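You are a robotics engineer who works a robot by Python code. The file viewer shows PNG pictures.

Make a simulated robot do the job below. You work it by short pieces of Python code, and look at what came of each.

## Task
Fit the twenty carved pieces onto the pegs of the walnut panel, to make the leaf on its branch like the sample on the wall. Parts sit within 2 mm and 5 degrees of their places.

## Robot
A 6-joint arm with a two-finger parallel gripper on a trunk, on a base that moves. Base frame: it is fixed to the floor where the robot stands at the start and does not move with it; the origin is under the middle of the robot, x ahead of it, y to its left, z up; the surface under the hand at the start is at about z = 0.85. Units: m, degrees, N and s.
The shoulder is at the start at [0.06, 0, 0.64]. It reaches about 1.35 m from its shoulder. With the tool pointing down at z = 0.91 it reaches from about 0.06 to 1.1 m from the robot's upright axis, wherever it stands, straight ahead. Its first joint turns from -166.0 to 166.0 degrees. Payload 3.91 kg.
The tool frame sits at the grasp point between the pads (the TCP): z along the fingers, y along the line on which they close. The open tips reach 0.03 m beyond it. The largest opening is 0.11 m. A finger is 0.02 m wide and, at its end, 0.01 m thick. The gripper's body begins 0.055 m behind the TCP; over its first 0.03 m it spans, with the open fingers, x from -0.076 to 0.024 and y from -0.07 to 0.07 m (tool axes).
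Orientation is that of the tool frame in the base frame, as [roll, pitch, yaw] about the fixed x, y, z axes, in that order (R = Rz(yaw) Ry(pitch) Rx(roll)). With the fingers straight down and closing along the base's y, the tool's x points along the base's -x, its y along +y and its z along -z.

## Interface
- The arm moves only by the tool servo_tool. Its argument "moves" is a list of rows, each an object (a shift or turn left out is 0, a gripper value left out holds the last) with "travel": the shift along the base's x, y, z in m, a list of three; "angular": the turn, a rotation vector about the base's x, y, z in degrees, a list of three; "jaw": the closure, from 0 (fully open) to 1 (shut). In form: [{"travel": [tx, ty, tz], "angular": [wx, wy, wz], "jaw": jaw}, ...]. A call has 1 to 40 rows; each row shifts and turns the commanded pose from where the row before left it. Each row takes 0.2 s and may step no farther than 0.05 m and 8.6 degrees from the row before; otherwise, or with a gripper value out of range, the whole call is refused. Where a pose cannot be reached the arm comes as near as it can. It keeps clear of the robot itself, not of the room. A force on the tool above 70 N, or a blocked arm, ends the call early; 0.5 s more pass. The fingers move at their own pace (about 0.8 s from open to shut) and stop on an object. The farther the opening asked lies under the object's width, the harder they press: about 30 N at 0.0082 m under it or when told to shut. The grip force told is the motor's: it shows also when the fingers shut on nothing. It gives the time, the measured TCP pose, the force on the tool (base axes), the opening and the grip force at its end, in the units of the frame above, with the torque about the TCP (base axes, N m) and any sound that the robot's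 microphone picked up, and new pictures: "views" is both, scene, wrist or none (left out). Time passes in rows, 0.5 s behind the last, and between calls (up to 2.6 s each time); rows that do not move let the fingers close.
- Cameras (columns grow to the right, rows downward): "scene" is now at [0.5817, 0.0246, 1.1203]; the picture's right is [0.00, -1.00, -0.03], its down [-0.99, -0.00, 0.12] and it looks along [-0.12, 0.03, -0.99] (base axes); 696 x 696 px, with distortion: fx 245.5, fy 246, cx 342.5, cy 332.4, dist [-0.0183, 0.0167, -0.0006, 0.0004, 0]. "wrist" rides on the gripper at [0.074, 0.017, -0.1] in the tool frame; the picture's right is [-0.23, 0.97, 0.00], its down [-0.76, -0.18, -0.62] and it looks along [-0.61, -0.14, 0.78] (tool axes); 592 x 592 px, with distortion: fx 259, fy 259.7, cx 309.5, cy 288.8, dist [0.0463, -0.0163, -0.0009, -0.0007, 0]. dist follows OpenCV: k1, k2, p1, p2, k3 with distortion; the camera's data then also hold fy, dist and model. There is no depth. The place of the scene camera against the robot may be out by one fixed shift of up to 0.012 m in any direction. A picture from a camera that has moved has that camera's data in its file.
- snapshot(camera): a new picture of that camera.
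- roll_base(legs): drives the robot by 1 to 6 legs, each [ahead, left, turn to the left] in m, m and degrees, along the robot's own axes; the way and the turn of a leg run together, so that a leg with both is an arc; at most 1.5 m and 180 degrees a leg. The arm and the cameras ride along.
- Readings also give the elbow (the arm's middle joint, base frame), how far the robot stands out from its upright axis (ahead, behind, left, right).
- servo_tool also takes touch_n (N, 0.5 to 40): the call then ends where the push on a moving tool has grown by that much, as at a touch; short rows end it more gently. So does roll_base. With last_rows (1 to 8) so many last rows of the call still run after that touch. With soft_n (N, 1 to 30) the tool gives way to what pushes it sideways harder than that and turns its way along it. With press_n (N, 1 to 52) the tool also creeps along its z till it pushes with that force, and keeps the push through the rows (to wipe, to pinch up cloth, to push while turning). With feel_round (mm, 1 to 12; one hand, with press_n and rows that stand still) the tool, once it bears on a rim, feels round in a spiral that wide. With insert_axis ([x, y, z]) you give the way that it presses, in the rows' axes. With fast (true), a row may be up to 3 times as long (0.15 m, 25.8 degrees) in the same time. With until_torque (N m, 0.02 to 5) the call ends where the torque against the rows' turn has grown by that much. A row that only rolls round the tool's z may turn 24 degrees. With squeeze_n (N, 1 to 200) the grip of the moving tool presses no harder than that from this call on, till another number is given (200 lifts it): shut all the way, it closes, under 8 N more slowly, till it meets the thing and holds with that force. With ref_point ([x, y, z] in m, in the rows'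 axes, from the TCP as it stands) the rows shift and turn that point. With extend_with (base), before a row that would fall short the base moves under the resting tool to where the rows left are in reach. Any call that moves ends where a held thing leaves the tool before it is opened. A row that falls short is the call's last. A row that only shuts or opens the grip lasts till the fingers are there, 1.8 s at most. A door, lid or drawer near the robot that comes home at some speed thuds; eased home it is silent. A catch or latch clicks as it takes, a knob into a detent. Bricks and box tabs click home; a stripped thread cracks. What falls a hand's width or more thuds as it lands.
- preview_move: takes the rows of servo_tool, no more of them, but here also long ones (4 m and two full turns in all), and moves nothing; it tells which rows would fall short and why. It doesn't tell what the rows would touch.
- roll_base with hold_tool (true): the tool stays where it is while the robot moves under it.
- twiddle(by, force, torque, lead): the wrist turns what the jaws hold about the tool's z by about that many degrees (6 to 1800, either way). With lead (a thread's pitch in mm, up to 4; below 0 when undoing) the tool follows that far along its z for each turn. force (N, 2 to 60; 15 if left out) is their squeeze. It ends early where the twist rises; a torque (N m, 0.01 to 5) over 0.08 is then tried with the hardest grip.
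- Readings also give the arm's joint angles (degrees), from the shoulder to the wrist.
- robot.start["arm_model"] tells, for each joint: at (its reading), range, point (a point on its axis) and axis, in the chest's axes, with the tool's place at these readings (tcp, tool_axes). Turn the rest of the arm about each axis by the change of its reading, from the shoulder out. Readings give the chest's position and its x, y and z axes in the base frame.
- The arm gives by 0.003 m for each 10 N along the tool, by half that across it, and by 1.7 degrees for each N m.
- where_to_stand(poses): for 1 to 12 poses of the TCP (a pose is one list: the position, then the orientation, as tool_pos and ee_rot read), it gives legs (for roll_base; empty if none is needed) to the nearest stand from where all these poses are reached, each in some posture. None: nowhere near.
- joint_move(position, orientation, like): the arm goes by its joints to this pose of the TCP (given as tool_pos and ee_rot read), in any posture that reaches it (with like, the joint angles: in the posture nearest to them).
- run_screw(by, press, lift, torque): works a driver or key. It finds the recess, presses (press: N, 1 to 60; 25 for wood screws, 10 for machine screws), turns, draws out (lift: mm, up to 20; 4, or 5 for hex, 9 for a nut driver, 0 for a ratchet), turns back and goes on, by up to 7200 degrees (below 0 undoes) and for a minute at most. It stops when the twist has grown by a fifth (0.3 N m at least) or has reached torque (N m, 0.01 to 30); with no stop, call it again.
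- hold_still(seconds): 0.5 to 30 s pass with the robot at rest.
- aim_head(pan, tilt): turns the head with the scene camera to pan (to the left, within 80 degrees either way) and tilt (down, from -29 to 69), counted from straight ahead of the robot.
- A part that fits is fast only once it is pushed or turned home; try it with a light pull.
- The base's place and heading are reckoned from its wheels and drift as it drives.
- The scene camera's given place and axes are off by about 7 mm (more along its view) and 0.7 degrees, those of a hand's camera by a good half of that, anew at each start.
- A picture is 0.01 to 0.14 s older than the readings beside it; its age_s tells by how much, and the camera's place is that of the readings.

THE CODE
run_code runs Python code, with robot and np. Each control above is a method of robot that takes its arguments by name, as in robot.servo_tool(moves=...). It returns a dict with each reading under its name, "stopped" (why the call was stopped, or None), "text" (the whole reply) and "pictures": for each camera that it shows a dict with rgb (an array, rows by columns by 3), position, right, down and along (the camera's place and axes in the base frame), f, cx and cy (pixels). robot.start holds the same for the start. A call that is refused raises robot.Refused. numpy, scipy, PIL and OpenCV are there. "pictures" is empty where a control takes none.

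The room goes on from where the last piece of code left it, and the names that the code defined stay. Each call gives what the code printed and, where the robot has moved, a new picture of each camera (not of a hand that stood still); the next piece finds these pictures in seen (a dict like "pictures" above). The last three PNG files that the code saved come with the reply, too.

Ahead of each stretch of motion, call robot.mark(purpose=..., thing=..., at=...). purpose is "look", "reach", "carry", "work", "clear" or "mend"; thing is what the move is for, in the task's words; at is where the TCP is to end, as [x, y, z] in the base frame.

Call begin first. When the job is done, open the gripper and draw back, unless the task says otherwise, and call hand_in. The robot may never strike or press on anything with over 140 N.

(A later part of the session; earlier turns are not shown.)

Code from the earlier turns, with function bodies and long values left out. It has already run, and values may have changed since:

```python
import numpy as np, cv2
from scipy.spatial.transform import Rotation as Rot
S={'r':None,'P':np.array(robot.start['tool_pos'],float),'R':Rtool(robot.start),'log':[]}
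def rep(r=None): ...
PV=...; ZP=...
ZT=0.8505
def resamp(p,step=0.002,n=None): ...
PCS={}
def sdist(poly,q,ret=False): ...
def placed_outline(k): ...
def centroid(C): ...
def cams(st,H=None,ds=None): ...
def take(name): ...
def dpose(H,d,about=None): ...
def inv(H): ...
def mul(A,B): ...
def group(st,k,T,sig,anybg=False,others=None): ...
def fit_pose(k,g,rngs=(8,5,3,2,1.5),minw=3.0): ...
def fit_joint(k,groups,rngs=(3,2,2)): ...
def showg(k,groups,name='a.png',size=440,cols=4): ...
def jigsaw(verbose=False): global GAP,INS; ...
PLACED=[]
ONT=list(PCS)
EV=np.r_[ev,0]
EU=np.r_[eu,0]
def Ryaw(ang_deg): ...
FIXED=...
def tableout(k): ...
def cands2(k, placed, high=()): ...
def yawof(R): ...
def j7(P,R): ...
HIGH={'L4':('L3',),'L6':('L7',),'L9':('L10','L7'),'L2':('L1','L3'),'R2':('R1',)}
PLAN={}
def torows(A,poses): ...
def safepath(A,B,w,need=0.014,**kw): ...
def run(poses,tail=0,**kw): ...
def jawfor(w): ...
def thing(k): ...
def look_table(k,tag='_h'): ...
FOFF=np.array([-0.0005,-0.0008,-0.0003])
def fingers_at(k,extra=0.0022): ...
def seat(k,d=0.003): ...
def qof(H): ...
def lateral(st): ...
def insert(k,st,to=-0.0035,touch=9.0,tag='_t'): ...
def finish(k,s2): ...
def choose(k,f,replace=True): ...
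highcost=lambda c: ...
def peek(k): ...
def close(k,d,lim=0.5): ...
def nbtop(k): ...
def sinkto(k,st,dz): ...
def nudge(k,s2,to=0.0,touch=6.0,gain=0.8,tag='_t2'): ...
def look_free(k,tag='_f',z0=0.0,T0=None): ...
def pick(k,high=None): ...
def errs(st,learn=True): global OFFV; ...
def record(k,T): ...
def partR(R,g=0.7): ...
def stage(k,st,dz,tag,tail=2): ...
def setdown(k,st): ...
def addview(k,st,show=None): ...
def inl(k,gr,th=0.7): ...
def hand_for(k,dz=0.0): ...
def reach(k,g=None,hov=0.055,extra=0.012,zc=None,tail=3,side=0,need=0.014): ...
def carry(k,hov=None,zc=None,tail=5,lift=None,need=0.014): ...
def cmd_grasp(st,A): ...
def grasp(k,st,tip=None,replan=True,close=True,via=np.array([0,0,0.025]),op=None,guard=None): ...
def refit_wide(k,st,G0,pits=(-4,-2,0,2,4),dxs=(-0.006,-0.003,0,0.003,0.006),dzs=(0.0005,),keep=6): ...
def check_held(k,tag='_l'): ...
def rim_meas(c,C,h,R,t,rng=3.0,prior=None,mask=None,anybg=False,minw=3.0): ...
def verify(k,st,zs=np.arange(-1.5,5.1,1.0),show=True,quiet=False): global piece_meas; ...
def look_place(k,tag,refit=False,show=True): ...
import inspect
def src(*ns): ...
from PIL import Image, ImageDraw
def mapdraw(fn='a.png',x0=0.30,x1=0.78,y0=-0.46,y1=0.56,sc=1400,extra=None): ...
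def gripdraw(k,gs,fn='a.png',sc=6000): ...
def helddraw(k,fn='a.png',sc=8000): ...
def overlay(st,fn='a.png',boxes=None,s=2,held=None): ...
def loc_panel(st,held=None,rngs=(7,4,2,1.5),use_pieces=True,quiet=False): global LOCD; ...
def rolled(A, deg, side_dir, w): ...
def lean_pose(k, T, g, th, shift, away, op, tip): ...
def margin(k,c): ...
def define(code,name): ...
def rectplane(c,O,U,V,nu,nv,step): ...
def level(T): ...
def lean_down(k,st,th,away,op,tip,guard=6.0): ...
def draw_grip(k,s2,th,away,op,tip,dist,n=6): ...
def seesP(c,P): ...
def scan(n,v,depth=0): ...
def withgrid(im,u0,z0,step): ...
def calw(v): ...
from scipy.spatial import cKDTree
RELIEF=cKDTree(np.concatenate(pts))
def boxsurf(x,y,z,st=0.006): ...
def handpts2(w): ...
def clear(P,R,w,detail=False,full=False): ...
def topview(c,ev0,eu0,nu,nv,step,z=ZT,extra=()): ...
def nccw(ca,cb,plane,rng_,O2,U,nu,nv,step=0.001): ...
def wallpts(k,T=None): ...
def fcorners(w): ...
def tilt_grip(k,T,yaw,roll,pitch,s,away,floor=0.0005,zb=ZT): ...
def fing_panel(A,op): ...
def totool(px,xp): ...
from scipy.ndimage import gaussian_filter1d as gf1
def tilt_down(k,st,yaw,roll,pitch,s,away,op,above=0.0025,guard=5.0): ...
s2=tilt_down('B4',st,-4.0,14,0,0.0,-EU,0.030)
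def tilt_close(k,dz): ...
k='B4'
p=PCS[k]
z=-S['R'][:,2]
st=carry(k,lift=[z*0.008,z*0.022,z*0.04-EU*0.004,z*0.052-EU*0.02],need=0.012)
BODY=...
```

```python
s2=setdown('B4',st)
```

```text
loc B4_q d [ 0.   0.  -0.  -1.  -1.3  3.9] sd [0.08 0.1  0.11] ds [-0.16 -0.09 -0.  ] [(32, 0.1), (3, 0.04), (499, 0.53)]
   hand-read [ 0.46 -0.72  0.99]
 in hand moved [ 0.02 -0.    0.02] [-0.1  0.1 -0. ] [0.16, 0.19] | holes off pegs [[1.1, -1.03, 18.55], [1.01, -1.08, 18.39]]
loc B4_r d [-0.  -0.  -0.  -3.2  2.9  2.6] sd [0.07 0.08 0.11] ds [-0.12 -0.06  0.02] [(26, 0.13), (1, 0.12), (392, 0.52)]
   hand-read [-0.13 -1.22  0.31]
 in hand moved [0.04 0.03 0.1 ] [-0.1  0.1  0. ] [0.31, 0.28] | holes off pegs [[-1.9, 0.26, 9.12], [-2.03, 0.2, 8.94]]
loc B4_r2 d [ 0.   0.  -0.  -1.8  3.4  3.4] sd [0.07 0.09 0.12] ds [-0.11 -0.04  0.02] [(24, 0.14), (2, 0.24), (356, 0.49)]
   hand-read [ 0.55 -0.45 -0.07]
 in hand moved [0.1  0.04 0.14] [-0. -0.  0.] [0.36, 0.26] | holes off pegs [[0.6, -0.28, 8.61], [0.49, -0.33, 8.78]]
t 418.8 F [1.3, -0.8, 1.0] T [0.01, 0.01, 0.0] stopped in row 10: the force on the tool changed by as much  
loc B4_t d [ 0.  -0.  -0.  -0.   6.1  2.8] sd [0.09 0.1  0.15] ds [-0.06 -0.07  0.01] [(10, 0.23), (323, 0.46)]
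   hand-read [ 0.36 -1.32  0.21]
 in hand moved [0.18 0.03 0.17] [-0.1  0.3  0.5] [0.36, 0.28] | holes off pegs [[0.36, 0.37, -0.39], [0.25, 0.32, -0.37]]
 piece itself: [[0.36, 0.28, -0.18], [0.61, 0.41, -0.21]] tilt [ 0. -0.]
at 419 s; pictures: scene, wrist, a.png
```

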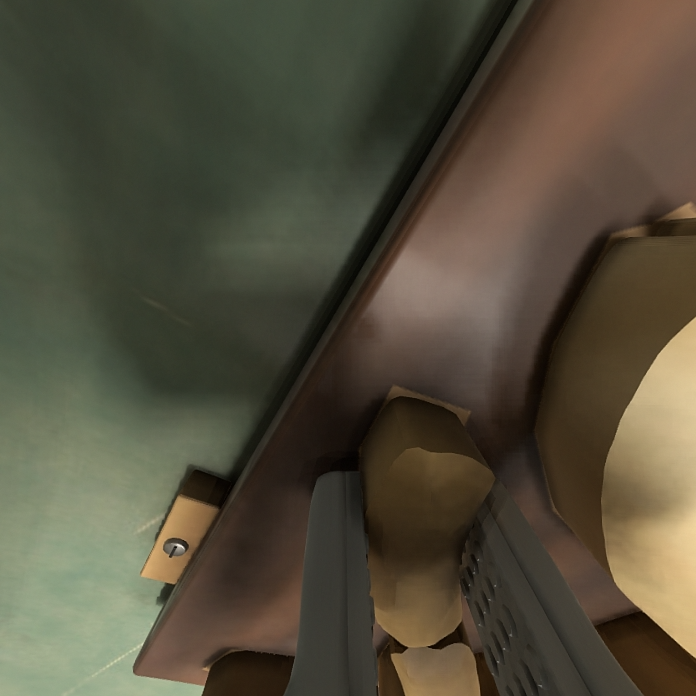

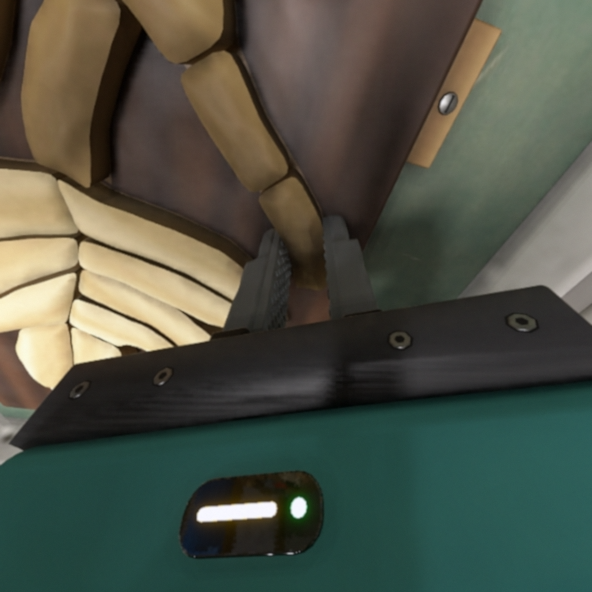

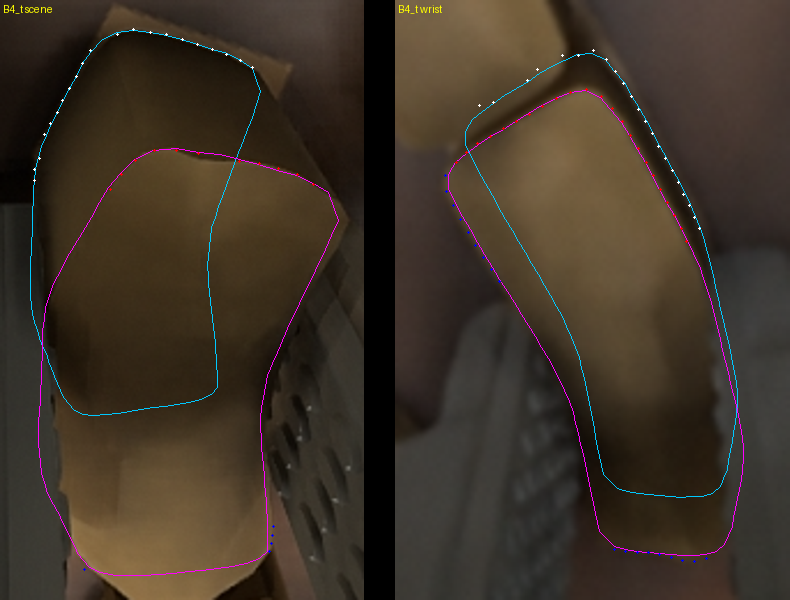

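```python
finish('B4',s2)
k='R2'; p=PCS[k]; T=(p['t'],p['R']); O=tableout(k); print(np.round([(O@EV[:2]).min(),(O@EV[:2]).max(),(O@EU[:2]).min(),(O@EU[:2]).max()],4),p['h'].mean())
res_=[]
for yaw in(86,89,92,95):
  for roll in(10,12,14,16):
    for pitch in(8,12,16,20):
      for s in(-0.006,0,0.006):
        r=tilt_grip(k,T,yaw,roll,pitch,s,-EV)
        if r is None: continue
        op=r['w']+0.006; c=clear(*r['A'],op,full=True); cm=min(v[0] for v in c.values())
        res_.append((min(cm*1e3,10)/3+min(r['ov']*1e3,4)+min(fing_panel(r['A'],op)*1e3,3)*0.7,yaw,roll,pitch,s,r,c,op))
res_.sort(key=lambda o:-o[0])
for o in res_[:12]:
    r=o[5]; print(o[1:5],'w %.1f ov %.1f miss %.1f'%(r['w']*1e3,r['ov']*1e3,r['miss']*1e3),np.round(np.r_[r['xf'],r['xn']]*1e3),{a:round(b[0]*1e3) for a,b in o[6].items()},'panel %.1f'%(fing_panel(r['A'],o[7])*1e3),'j7 %d'%j7(*r['A']))
print(res_[0][6])
```

```text
finger room: peg 15 147.2 mm {}
t 419.4 pos [0.596, -0.117, 0.9028] rot [179.7, 0.4, 115.1] F [-0.3, -1.0, 1.0] T [0.01, 0.0, -0.02] w 0.0271 g 0.0 stop None
[0.6559 0.6844 0.2905 0.3696] 0.014402118525858812
(86, 14, 20, 0.006) w 26.2 ov 4.5 miss 0.0 [ -9.  -6. -10.  -9.] {'back': 26, 'side': 19, 'sample': 10} panel 2.2 j7 -115
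(89, 14, 20, 0.006) w 26.3 ov 4.8 miss 0.0 [-10.  -8.  -9.  -7.] {'back': 28, 'side': 17, 'sample': 11} panel 2.2 j7 -118
(92, 14, 20, 0.006) w 26.4 ov 4.4 miss 0.0 [-9. -7. -9. -2.] {'back': 30, 'side': 14, 'sample': 12} panel 2.0 j7 -122
(95, 14, 20, 0.006) w 26.4 ov 4.7 miss 0.0 [-10.  -8. -10.   4.] {'back': 30, 'side': 12, 'sample': 13} panel 1.8 j7 -125
(86, 14, 16, 0.006) w 26.2 ov 4.5 miss 0.0 [ -9.  -6. -10.  -9.] {'back': 27, 'side': 9, 'sample': 10} panel 2.2 j7 -116
(92, 12, 20, 0.006) w 26.2 ov 6.2 miss 0.0 [-10.  -7.  -9.  -2.] {'back': 26, 'side': 15, 'sample': 8} panel 2.5 j7 -121
(89, 12, 20, 0.006) w 26.1 ov 5.9 miss 0.0 [ -9.  -7. -10.  -5.] {'back': 25, 'side': 17, 'sample': 7} panel 2.8 j7 -118
(95, 12, 20, 0.006) w 26.4 ov 5.8 miss 0.0 [ -9.  -7. -10.   4.] {'back': 26, 'side': 13, 'sample': 8} panel 2.2 j7 -125
(89, 16, 20, 0.006) w 26.1 ov 3.6 miss 0.0 [-10.  -8. -10.  -5.] {'back': 31, 'side': 16, 'sample': 15} panel 1.9 j7 -119
(86, 12, 16, 0.006) w 26.0 ov 5.7 miss 0.0 [ -9.  -5. -10.  -8.] {'back': 24, 'side': 9, 'sample': 6} panel 2.9 j7 -116
(86, 12, 20, 0.006) w 26.2 ov 6.2 miss 0.0 [-10.  -7. -10.  -8.] {'back': 23, 'side': 19, 'sample': 6} panel 2.9 j7 -115
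(89, 12, 16, 0.006) w 26.1 ov 5.9 miss 0.0 [ -9.  -8. -10.  -4.] {'back': 26, 'side': 6, 'sample': 7} panel 2.8 j7 -119
{'back': (0.0263, [-0.024, -0.058, -0.055]), 'side': (0.0194, [0.078, 0.017, -0.105]), 'sample': (0.0104, [0.012, -0.062, -0.085])}
at 419 s; pictures: scene, wrist
```

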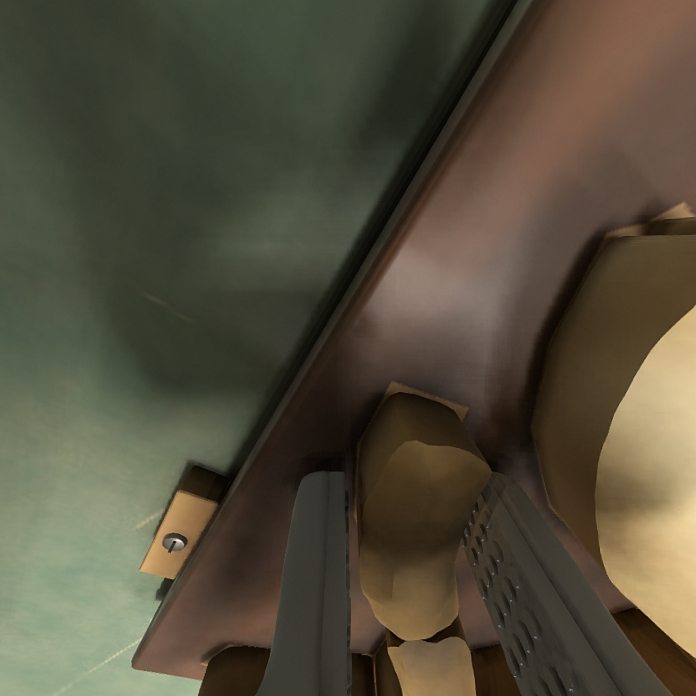

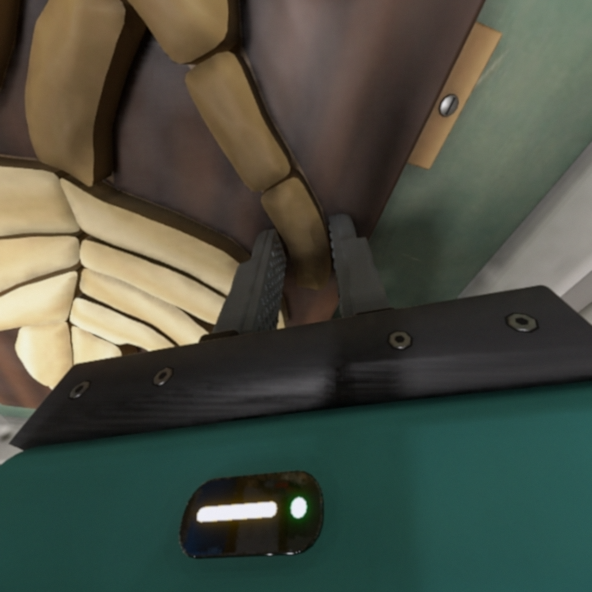

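```python
for yaw in(91,93):
  for roll in(12,13.5):
    for pitch in(16,18):
      for s in(0.008,0.011):
        r=tilt_grip(k,T,yaw,roll,pitch,s,-EV); op=r['w']+0.006; c=clear(*r['A'],op,full=True)
        print((yaw,roll,pitch,s),'w %.1f ov %.1f miss %.1f'%(r['w']*1e3,r['ov']*1e3,r['miss']*1e3),np.round(np.r_[r['xf'],r['xn']]*1e3),{a:round(b[0]*1e3) for a,b in c.items()},'panel %.1f'%(fing_panel(r['A'],op)*1e3),round((r['A'][0]+r['A'][1][:,2]*0.03)@EU,4))
for s in(-0.003,0,0.003):
    r=tilt_grip(k,T,92,13,17,s,-EV); op=r['w']+0.006; c=clear(*r['A'],op,full=True)
    print(s,'w %.1f ov %.1f miss %.1f'%(r['w']*1e3,r['ov']*1e3,r['miss']*1e3),np.round(np.r_[r['xf'],r['xn']]*1e3),{a:round(b[0]*1e3) for a,b in c.items()},'panel %.1f'%(fing_panel(r['A'],op)*1e3),round((r['A'][0]+r['A'][1][:,2]*0.03)@EU,4),clear(*r['A'],op,True))
print(Ryaw(92)[:,0],O[np.argmax(O@np.array([np.cos(np.radians(2)),np.sin(np.radians(2))]))]@EU[:2])
```

```text
(91, 12, 16, 0.008) w 25.9 ov 5.9 miss 0.0 [-9. -7. -9. -4.] {'back': 25, 'side': 3, 'sample': 8} panel 2.8 0.3367
(91, 12, 16, 0.011) w 25.3 ov 6.1 miss 0.0 [-9. -7. -9. -4.] {'back': 25, 'side': 0, 'sample': 8} panel 3.1 0.3397
(91, 12, 18, 0.008) w 25.9 ov 5.9 miss 0.0 [-9. -7. -9. -4.] {'back': 26, 'side': 8, 'sample': 8} panel 2.8 0.3367
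(91, 12, 18, 0.011) w 25.3 ov 6.1 miss 0.0 [-9. -7. -9. -4.] {'back': 26, 'side': 5, 'sample': 8} panel 3.1 0.3397
(91, 13.5, 16, 0.008) w 26.0 ov 5.0 miss 0.0 [-10.  -8.  -9.  -4.] {'back': 28, 'side': 3, 'sample': 11} panel 2.4 0.3367
(91, 13.5, 16, 0.011) w 25.4 ov 5.2 miss 0.0 [-9. -8. -9. -6.] {'back': 28, 'side': 0, 'sample': 11} panel 2.6 0.3397
(91, 13.5, 18, 0.008) w 26.0 ov 5.0 miss 0.0 [-10.  -8.  -9.  -6.] {'back': 28, 'side': 8, 'sample': 10} panel 2.4 0.3367
(91, 13.5, 18, 0.011) w 25.4 ov 5.2 miss 0.0 [-9. -7. -9. -6.] {'back': 28, 'side': 5, 'sample': 11} panel 2.6 0.3398
(93, 12, 16, 0.008) w 26.0 ov 5.8 miss 0.0 [-9. -7. -9.  0.] {'back': 25, 'side': 2, 'sample': 8} panel 2.6 0.3366
(93, 12, 16, 0.011) w 25.4 ov 5.9 miss 0.0 [-9. -7. -9. -4.] {'back': 25, 'side': -1, 'sample': 9} panel 2.9 0.3396
(93, 12, 18, 0.008) w 26.0 ov 5.8 miss 0.0 [ -9.  -7. -10.  -1.] {'back': 26, 'side': 7, 'sample': 9} panel 2.6 0.3366
(93, 12, 18, 0.011) w 25.7 ov 6.3 miss 0.0 [-10.  -8.  -9.  -4.] {'back': 25, 'side': 4, 'sample': 9} panel 2.9 0.3396
(93, 13.5, 16, 0.008) w 26.1 ov 4.9 miss 0.0 [ -9.  -7. -10.  -1.] {'back': 28, 'side': 1, 'sample': 11} panel 2.3 0.3366
(93, 13.5, 16, 0.011) w 25.5 ov 5.0 miss 0.0 [-9. -7. -9. -4.] {'back': 28, 'side': -2, 'sample': 12} panel 2.5 0.3396
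(93, 13.5, 18, 0.008) w 26.1 ov 4.9 miss 0.0 [ -9.  -7. -10.  -1.] {'back': 28, 'side': 6, 'sample': 11} panel 2.3 0.3366
(93, 13.5, 18, 0.011) w 25.5 ov 5.0 miss 0.0 [-9. -7. -9. -6.] {'back': 28, 'side': 3, 'sample': 11} panel 2.5 0.3396
-0.003 w 26.6 ov 3.4 miss 0.0 [ -3.   2. -10.  -6.] {'back': 28, 'side': 16, 'sample': 10} panel 0.9 0.3257 (-0.0, 'bench')
0 w 26.5 ov 4.3 miss 0.0 [-6. -1. -9. -8.] {'back': 28, 'side': 13, 'sample': 10} panel 1.4 0.3287 (-0.0, 'bench')
0.003 w 26.4 ov 5.2 miss 0.0 [-9. -4. -9. -6.] {'back': 28, 'side': 10, 'sample': 10} panel 1.9 0.3317 (-0.0, 'bench')
[ 0.0349 -0.9994  0.    ] 0.323123440151275
at 419 s; pictures: none, as the robot has not moved
```

```python
def lowclear(q,r,X):
    m=X[:,2]<-0.02; q=q[m]; r=r[m]; d=q[:,2]-r-ZP; mm=d<0.05
    if mm.any(): d[mm]=np.minimum(d[mm],PTREE.query(q[mm])[0]-r[mm])
    return round(float(d.min()),3)
pts=[]
for j in PLACED:
    O_=placed_outline(j); lo,hi=O_.min(0),O_.max(0); gx,gy=np.meshgrid(np.arange(lo[0],hi[0],0.003),np.arange(lo[1],hi[1],0.003)); Gp=np.c_[gx.ravel(),gy.ravel()]; Q=np.r_[Gp[sdist(O_,Gp)<0],O_]
    pts.append(np.c_[Q@EV[:2],Q@EU[:2],np.full(len(Q),ZP+PCS[j]['h'].max()+0.004)])
PTREE=cKDTree(np.concatenate(pts))
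def clear(P,R,w,detail=False,full=False):
    hp_=handpts2(w); X,r=hp_[:,:3],hp_[:,3]; Q=X@R.T+P; q=np.c_[Q@EV,Q@EU,Q[:,2]]
    bx=lambda lo,hi:(lambda d:np.linalg.norm(np.maximum(d,0),axis=1)+np.minimum(d.max(1),0))(np.maximum(np.array(lo)-q,q-np.array(hi)))
    sm=bx((0.714,-0.092,0.986),(0.75,0.309,1.257)); m=(sm-r)<0.045
    if m.any(): sm[m]=np.minimum(sm[m],RELIEF.query(q[m])[0]-0.001)
    D={'back':0.736-q[:,0]-r,'side':0.405-q[:,1]-r,'sample':sm-r}
    if full: return {a:(round(float(b.min()),4),X[np.argmin(b)].round(3).tolist()) for a,b in D.items()}
    o=[(round(float(b.min()),3),a) for a,b in D.items()]+[(lowclear(q,r,X),'bench')]; o=min(o); return o if detail else o[0]
TG=(92,13,17,0.001); r=tilt_grip(k,T,*TG,-EV); A=r['A']; op=r['w']+0.006; print(clear(*A,op,True),r['ov'],fing_panel(A,op))
Hv=(A[0]-A[1][:,2]*0.048-EV*0.002,A[1]); print([clear(A[0]-A[1][:,2]*d,A[1],op,True) for d in(0.01,0.02,0.03,0.04)],clear(*Hv,op,True))
OFFV=np.array([-0.0005,-0.004,-0.0003]); Hc=(Hv[0]-OFFV,Hv[1])
P0,R0=S['P'].copy(),S['R'].copy(); pre=[(P0+[0,0,.008],R0,None),(P0+[0,0,.020],R0,None),(P0+[0,0,.034]-EV*0.012,R0,None),(P0+[0,0,.044]-EV*0.035,R0,None)]
print([clear(P+OFFV,R,0.027,True) for P,R,_ in pre])
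ps_,cl,j=safepath(pre[-1][:2],Hc,op,zc=ZP+0.085,jaw=jawfor(op),jaw_at=0.05,rot0=0.0,need=0.014); print(len(ps_),cl,j)
print([(round((P+OFFV)@EV*1e3),round((P+OFFV)@EU*1e3),round((fcorners(op)@R.T+P)[:,2].min()*1e3-ZP*1e3),round(yawof(R)),round(clear(P+OFFV,R,op)*1e3)) for P,R,_ in ps_])
rows=torows((P0,R0),pre+ps_); print(robot.preview_move(moves=rows)['text'][:500])
```

```text
(0.01, 'sample') 0.004566105235672729 0.0015616372524387412
[(0.012, 'sample'), (0.014, 'sample'), (0.014, 'sample'), (0.016, 'sample')] (0.018, 'sample')
[(0.001, 'sample'), (0.001, 'sample'), (0.011, 'sample'), (0.055, 'sample')]
24 (0.015, 'sample') 122
[(564, 78, 54, -57, 51), (557, 88, 54, -50, 48), (551, 98, 54, -42, 47), (546, 106, 54, -35, 46), (541, 115, 53, -27, 22), (538, 124, 53, -19, 19), (537, 134, 53, -12, 17), (538, 143, 52, -4, 15), (539, 152, 52, 4, 15), (540, 160, 52, 11, 16), (543, 169, 51, 19, 19), (546, 177, 51, 27, 45), (549, 186, 51, 34, 49), (552, 195, 50, 42, 55), (555, 204, 50, 50, 62), (558, 213, 50, 57, 71), (561, 222, 49, 65, 81), (565, 232, 49, 73, 90), (571, 242, 49, 81, 88), (579, 252, 49, 88, 82), (599, 271, 49, -268, 62), (630, 293, 49, -268, 35), (649, 308, 41, -268, 17), (651, 309, 27, -268, 18)]
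every row is in reach
at 419 s; pictures: scene, wrist
```

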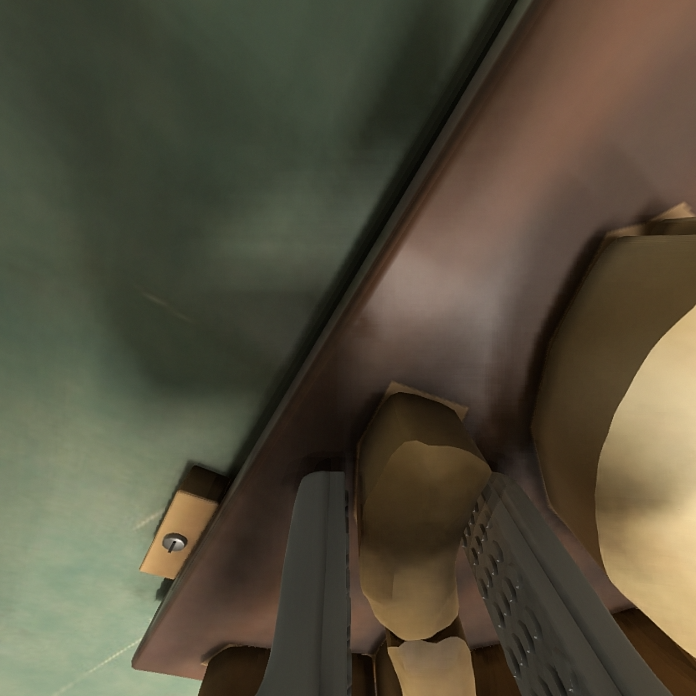

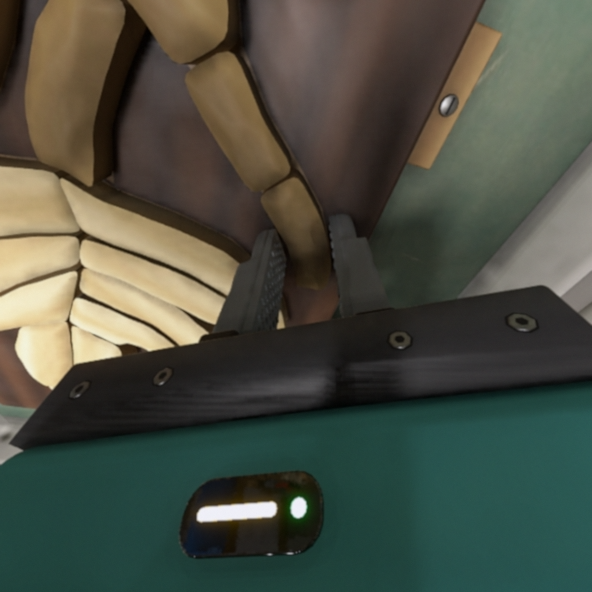

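```python
def subdiv(ps_,n):
    out=list(ps_[:-n]); prev=out[-1]
    for q in ps_[-n:]:
        Rm=Rot.from_matrix([prev[1],q[1]]).mean().as_matrix(); out+=[((prev[0]+q[0])/2,Rm,None),q]; prev=q
    return out
g=dict(cands2(k,PLACED,HIGH[k])[0],flip=0,pitch=0); g['op']=op; g['G']=mul(inv(T),A); PLAN[k]=g
robot.mark(purpose='reach',thing=thing(k),at=[float(v) for v in A[0]])
r_=run(pre+subdiv(ps_,3),tail=3); rep(); print(r_.get('elbow'))
st=look_table(k); errs(st); stR2h=st
```

```text
t 426.3 pos [0.6237, -0.3576, 0.9321] rot [-166.6, -16.4, -92.4] F [1.3, 0.0, -0.3] T [0.01, 0.0, 0.03] w 0.0323 g 0.1 stop None
[0.1115, -0.0308, 1.2326]
seen off by [-0.3  1.8 -1.1] [-0.34  0.   -0.14] [0.15, 0.19] [105, 120]
shape res 0.12 h [12.7 14.1 14.9]
R2 moved [ 0.16 -0.35 -0.09] sd [0.09 0.06 0.14] res 0.09 h 14.1
inset 0.86 gap 1.61
   H-cmd [-1.9 -4.   0.9] OFFV [-1.  -4.   0.1]
at 426 s; pictures: scene, wrist, a.png
```

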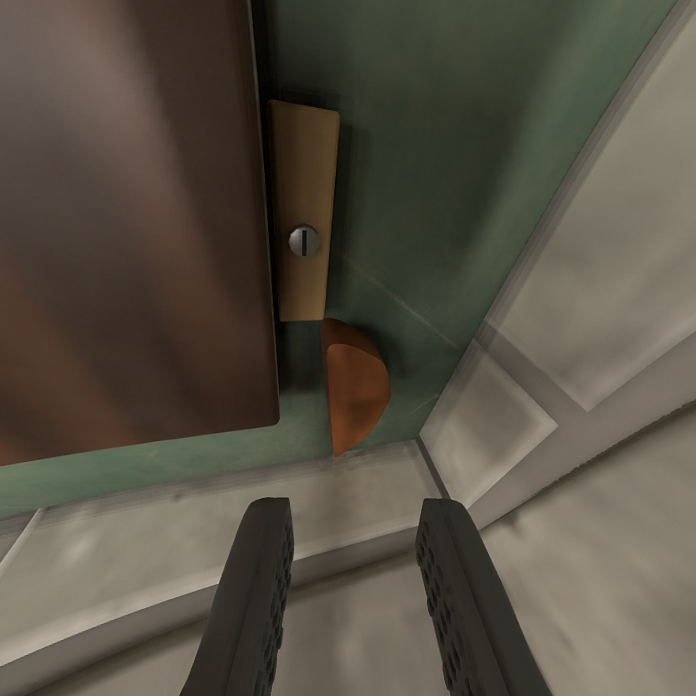

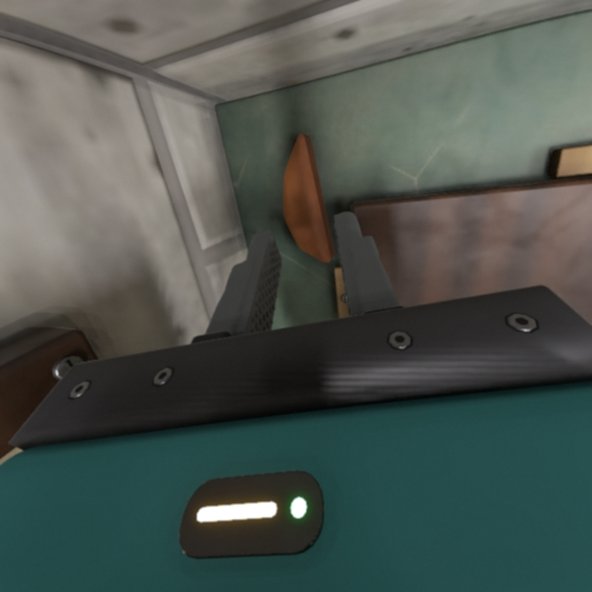

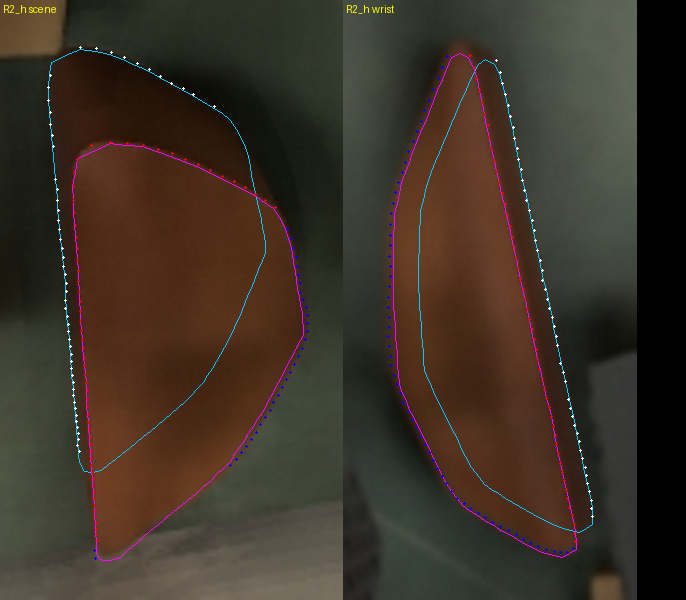

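```python
p['groups']=[p['groups'][-1]]
cen=centroid(p['C']); p['C']=cen+(gf1(p['C'],1.0,axis=0,mode='wrap')-cen)*1.025; p['h']=np.full(len(p['h']),0.0135)
for i in range(3): e=fit_joint(k,p['groups'],rngs=(5,4,3,2))
print(e,np.percentile(p['h'],[0,50,100])); showg(k,[p['groups'][0]],size=700); jigsaw([k]); jigsaw([k]); st['gr']=p['groups'][0]
mapdraw('b.png',0.375,0.47,-0.08,0.02,7000,extra=[(PV,(0,0,255))])
Tn=level(st['gr']['T']); On=(np.c_[p['C'],np.zeros(len(p['C']))]@Tn[1].T+Tn[0])[:,:2]
r=tilt_grip(k,Tn,*TG,-EV,zb=Tn[0][2]); print(r['w'],r['ov'],r['xf'],r['xn'],fing_panel(r['A'],0.0323),clear(*r['A'],0.0323,full=True))
ims=[topview(c,0.70,0.28,500,400,0.0002,z=ZP+Tn[0][2]-ZT,extra=[On,resamp(FIXED[0],0.002),(fcorners(0.0323)@r['A'][1].T+r['A'][0])[:,:2]]) for c in cams(st)]
Image.fromarray(np.concatenate(ims,1)).save('c.png')
```

```text
0.08909101609908651 [0.0138 0.0144 0.0146]
R2 moved [-0.27  0.19 -0.11] sd [0.09 0.06 0.14] res 0.05 h 14.4
inset 0.85 gap 1.61
R2 moved [-0.  0. -0.] sd [0.09 0.06 0.14] res 0.05 h 14.4
inset 0.85 gap 1.61
0.02828640399818419 0.004323986824198857 (np.float64(-0.007351178495568038), np.float64(-0.0012491893338720313)) (np.float64(-0.009592328046267463), np.float64(-0.004994443199949607)) 0.0021696352118715234 {'back': (0.0273, [0.024, -0.058, -0.055]), 'side': (0.0118, [0.078, 0.017, -0.105]), 'sample': (0.0093, [0.018, -0.062, -0.085])}
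at 426 s; pictures: a.png, b.png, c.png
```

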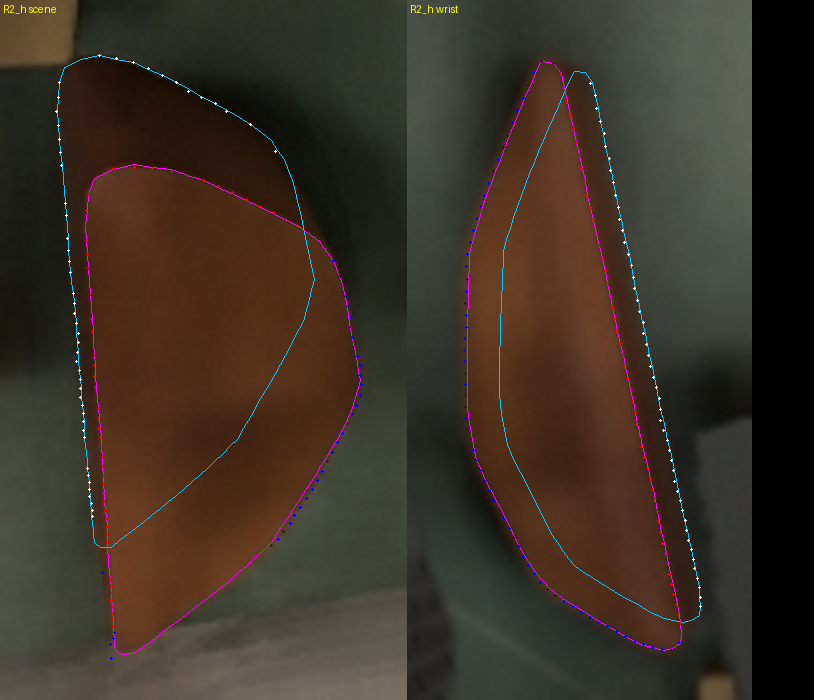

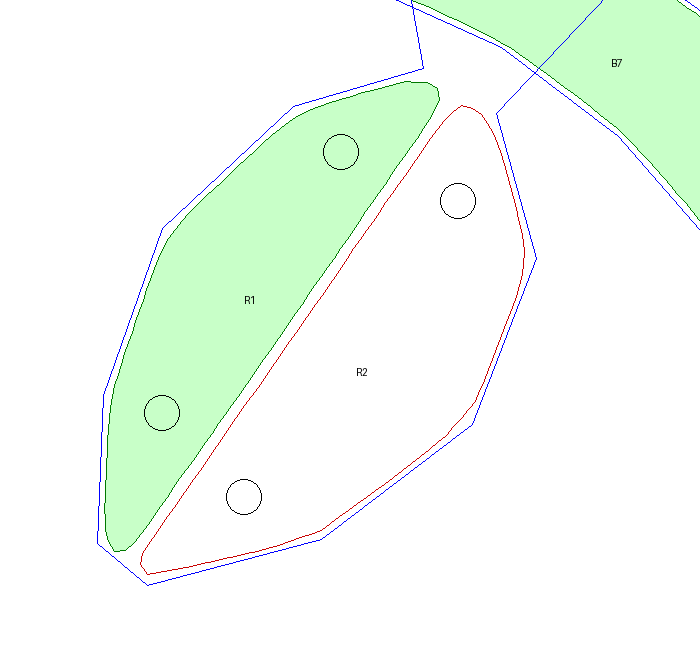

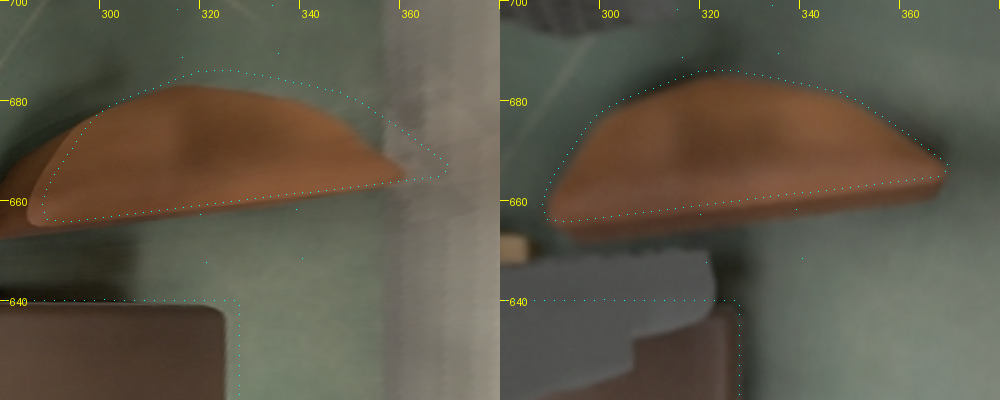

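```python
s2=tilt_down('R2',st,*TG,-EV,0.0355,above=0.003,guard=4.0)
```

```text
w 28.3 ov 4.3 [ -7.  -1. -10.  -5.] panel 0.6 {'back': (0.0273, [0.024, -0.058, -0.055]), 'side': (0.0118, [0.078, 0.017, -0.105]), 'sample': (0.0093, [0.018, -0.062, -0.085])}
t 429.4 pos [0.6372, -0.3732, 0.8897] rot [-166.1, -16.2, -91.9] F [-0.1, 0.2, 0.1] T [0.0, 0.04, 0.01] w 0.0352 g 0.1 stop None
hand off its grip (tool axes, mm) [ 1.3  0.5 -2.8] lowest fingertip 2.5 [0.42, 0.15]
at 429 s; pictures: scene, wrist, a.png
```

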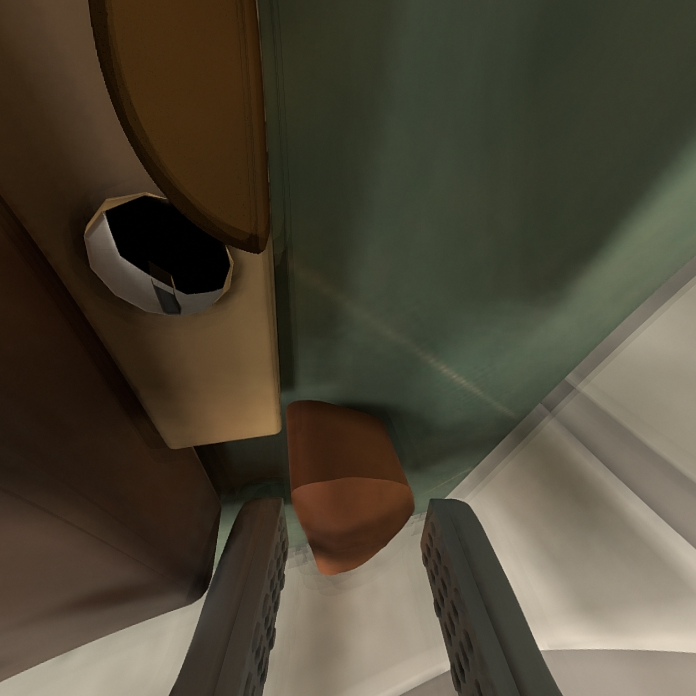

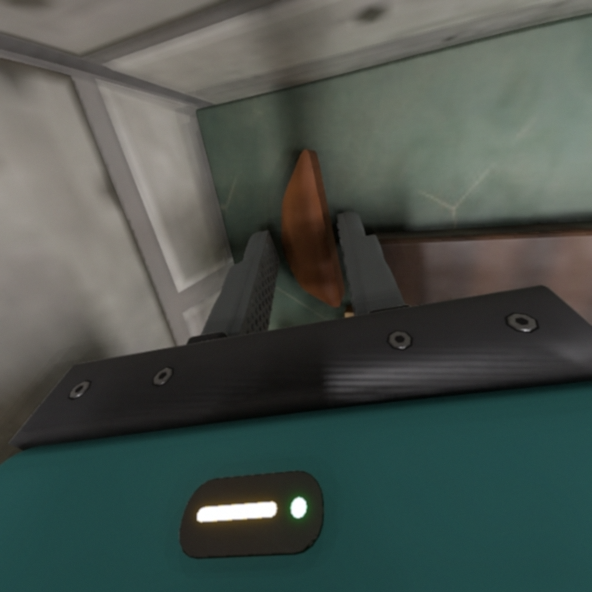

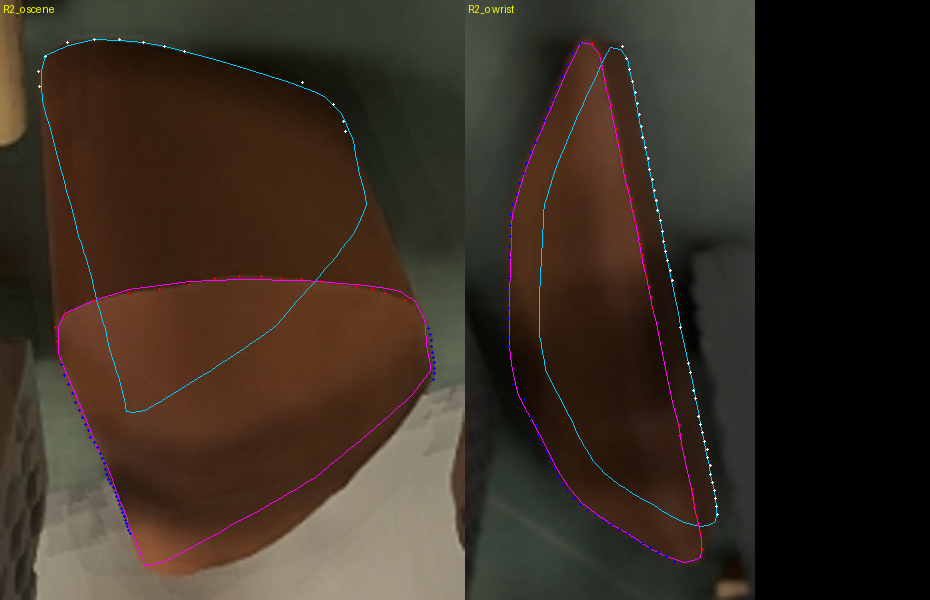

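```python
define(inspect.getsource(tilt_close).replace("run([(P,S['R'],None),(P,S['R'],None),(P,S['R'],1.0)]); rep()","r_=run([(P,S['R'],None),(P,S['R'],None)],touch_n=4.0); print(r_['stopped']); run([(S['P'],S['R'],1.0)]); rep()"),'tilt_close') if False else None
P=S['P']-[0,0,0.0025]-S['R'][:,0]*0.001; r_=run([(P,S['R'],None)]*2,touch_n=4.0); rep()
if not r_['stopped']:
    s3=tilt_close('R2',0.0) if False else None
    run([(S['P'],S['R'],1.0)]); rep()
    s3=take(k+'_g'); G=PLAN[k]['G']; H=s3['H']; out=[]; T0=mul(H,inv(G)); piv=H[0]+H[1]@[0,0,0.028]; base=group(s3,k,T0,[.003,.003,.002,.05,.05,.05]); tx=np.cross(H[1][:,1],[0,0,1.]); tx/=np.linalg.norm(tx)
    for a in(0,5,-5,10,-10,13,-13):
        T_=dpose(T0,np.r_[0,0,0,tx*np.radians(a)],about=piv); gr=dict(base,T=T_,T0=T_); fit_pose(k,gr); out.append((inl(k,gr),a,gr))
    out.sort(key=lambda o:-o[0]); print([(int(o[0]),o[1]) for o in out]); gr=out[0][2]; s3['gr']=gr; showg(k,[gr],size=600); PCS[k]['G']=Gm=mul(inv(H),gr['T'])
    print('piece z %.4f tilt'%gr['T'][0][2],np.degrees(gr['T'][1][:2,2]).round(1),'up axis in tool',np.degrees(Gm[1][:2,2]).round(1),gr['e']); helddraw(k,'b.png')
    W=wallpts(k,Gm)-FOFF; m=np.abs(W[:,0])<0.0098; y=W[m,1]; print('grip depth at +y, -y side (mm):',[round(float((0.03-W[m][s*y>0.004][:,2]).max()*1e3),1) for s in(1,-1)])
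```

```text
t 429.9 pos [0.6373, -0.3715, 0.8862] rot [-166.1, -16.2, -91.9] F [0.2, 0.6, 1.0] T [0.02, 0.01, 0.01] w 0.0352 g 0.1 stop None
t 430.5 pos [0.6369, -0.3705, 0.8883] rot [-166.2, -16.4, -91.7] F [0.5, -0.7, 6.0] T [-0.04, 0.07, 0.03] w 0.0272 g 30.2 stop None
[(106, 0), (104, 5), (104, 10), (103, -5), (103, 13), (35, -10), (35, -13)]
piece z 0.8513 tilt [-4.1  1.2] up axis in tool [15.2 -9.2] [0.19, 0.17]
contacts x [0.008  0.0135 0.0311] [-0.0069 -0.0129  0.0314] w 0.0272 [-0.0005 -0.0008 -0.0003]
grip depth at +y, -y side (mm): [9.8, 5.2]
at 431 s; pictures: scene, wrist, a.png, b.png
```

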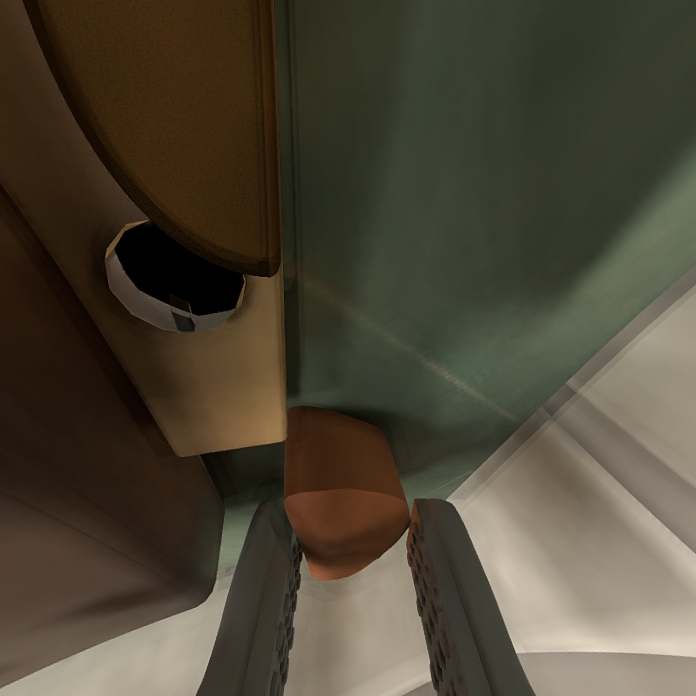

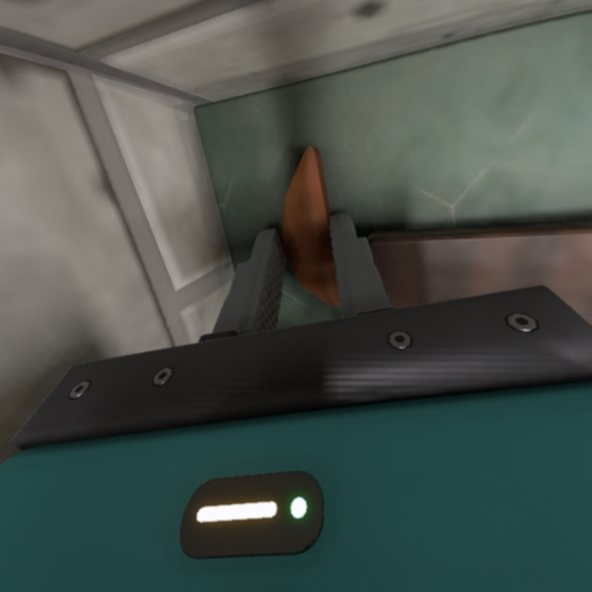

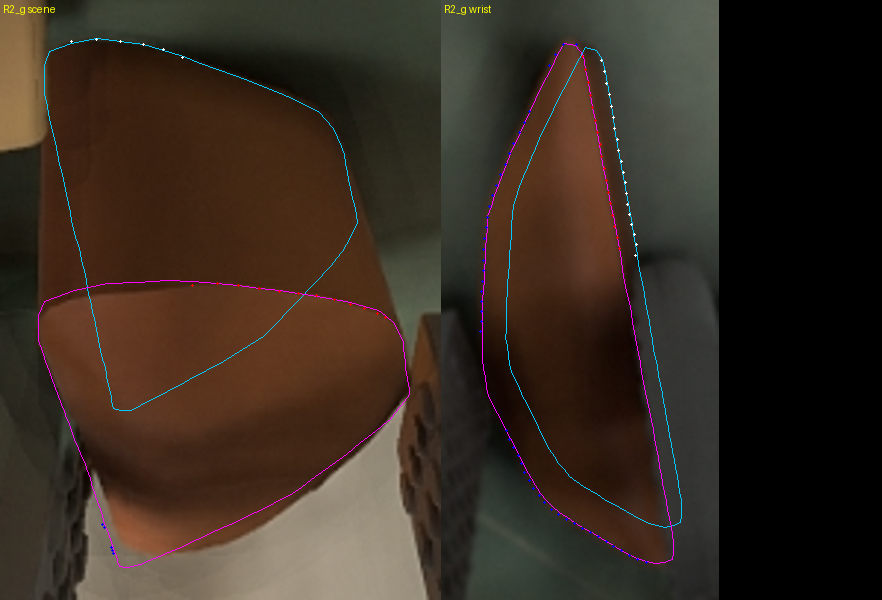

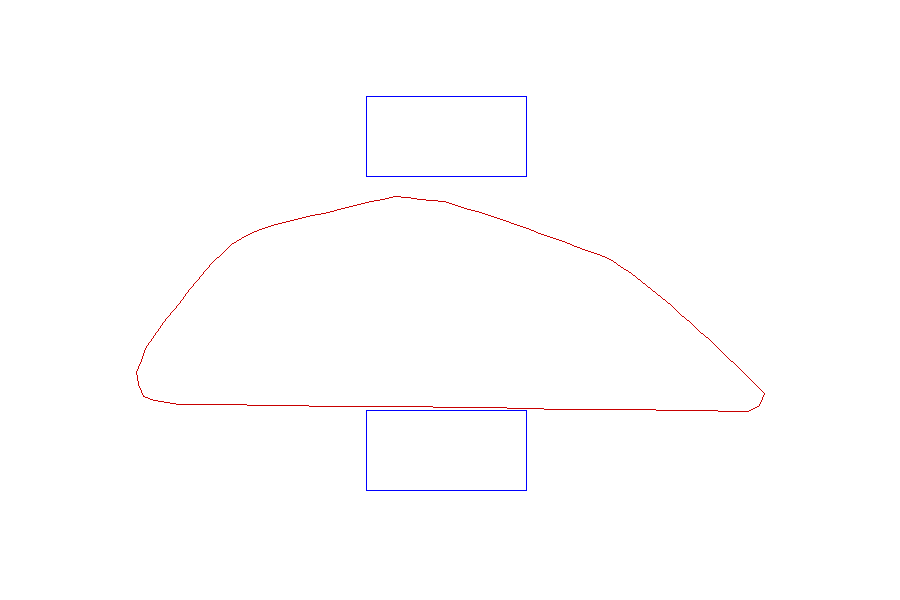

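```python
P0,R0=S['P'].copy(),S['R'].copy(); z=-R0[:,2]
lift=[np.array([0,0,.006]),np.array([0,0,.016]),np.array([0,0,.016])+z*0.014,np.array([0,0,.016])+z*0.028-EV*0.006,np.array([0,0,.018])+z*0.038-EV*0.02-EU*0.006]
print([clear(P0+d+OFFV,R0,0.027,True) for d in lift])
robot.mark(purpose='carry',thing=thing(k),at=[0.42,0.125,0.888]); ONT.remove(k)
run([(P0+d,R0,None) for d in lift]); rep()
def fit_held(k,tag,rolls=(0,4,-4,8,-8),anybg=True):
    s3=take(k+tag); H=s3['H']; out=[]; T0=mul(H,PCS[k]['G']); piv=H[0]+H[1]@[0,0,0.028]; base=group(s3,k,T0,[.002,.002,.002,.05,.05,.03],anybg=anybg,others=[]); tx=H[1][:,0]
    for a in rolls:
        T_=dpose(T0,np.r_[0,0,0,tx*np.radians(a)],about=piv); gr=dict(base,T=T_,T0=T_); fit_pose(k,gr); out.append((inl(k,gr),a,gr))
    out.sort(key=lambda o:-o[0]); print([(int(o[0]),o[1]) for o in out]); gr=out[0][2]; s3['gr']=gr; showg(k,[gr],size=600); G0=PCS[k]['G']; PCS[k]['G']=Gm=mul(inv(H),gr['T'])
    print('moved',((Gm[0]-G0[0])*1e3).round(1),'up axis in tool',np.degrees(Gm[1][:2,2]).round(1),gr['e'])
    W=wallpts(k,Gm)-FOFF; m=np.abs(W[:,0])<0.0098; y=W[m,1]; print('grip depth at +y, -y side (mm):',[round(float((0.03-W[m][s*y>(s*y).max()-0.0025][:,2]).max()*1e3),1) for s in(1,-1)]); return s3
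s3=fit_held(k,'_l')
```

```text
[(0.01, 'sample'), (0.01, 'sample'), (0.01, 'sample'), (0.019, 'sample'), (0.029, 'side')]
t 432.1 pos [0.6089, -0.3539, 0.9378] rot [-166.1, -16.2, -91.9] F [0.6, -0.2, 1.0] T [-0.02, 0.0, -0.01] w 0.0262 g 29.4 stop None
[(111, 4), (111, -8), (110, 0), (103, 8), (97, -4)]
moved [-0.8 -0.7  2.2] up axis in tool [16.8 -5.5] [0.17, 0.21]
grip depth at +y, -y side (mm): [7.3, 4.3]
at 432 s; pictures: scene, wrist, a.png
```

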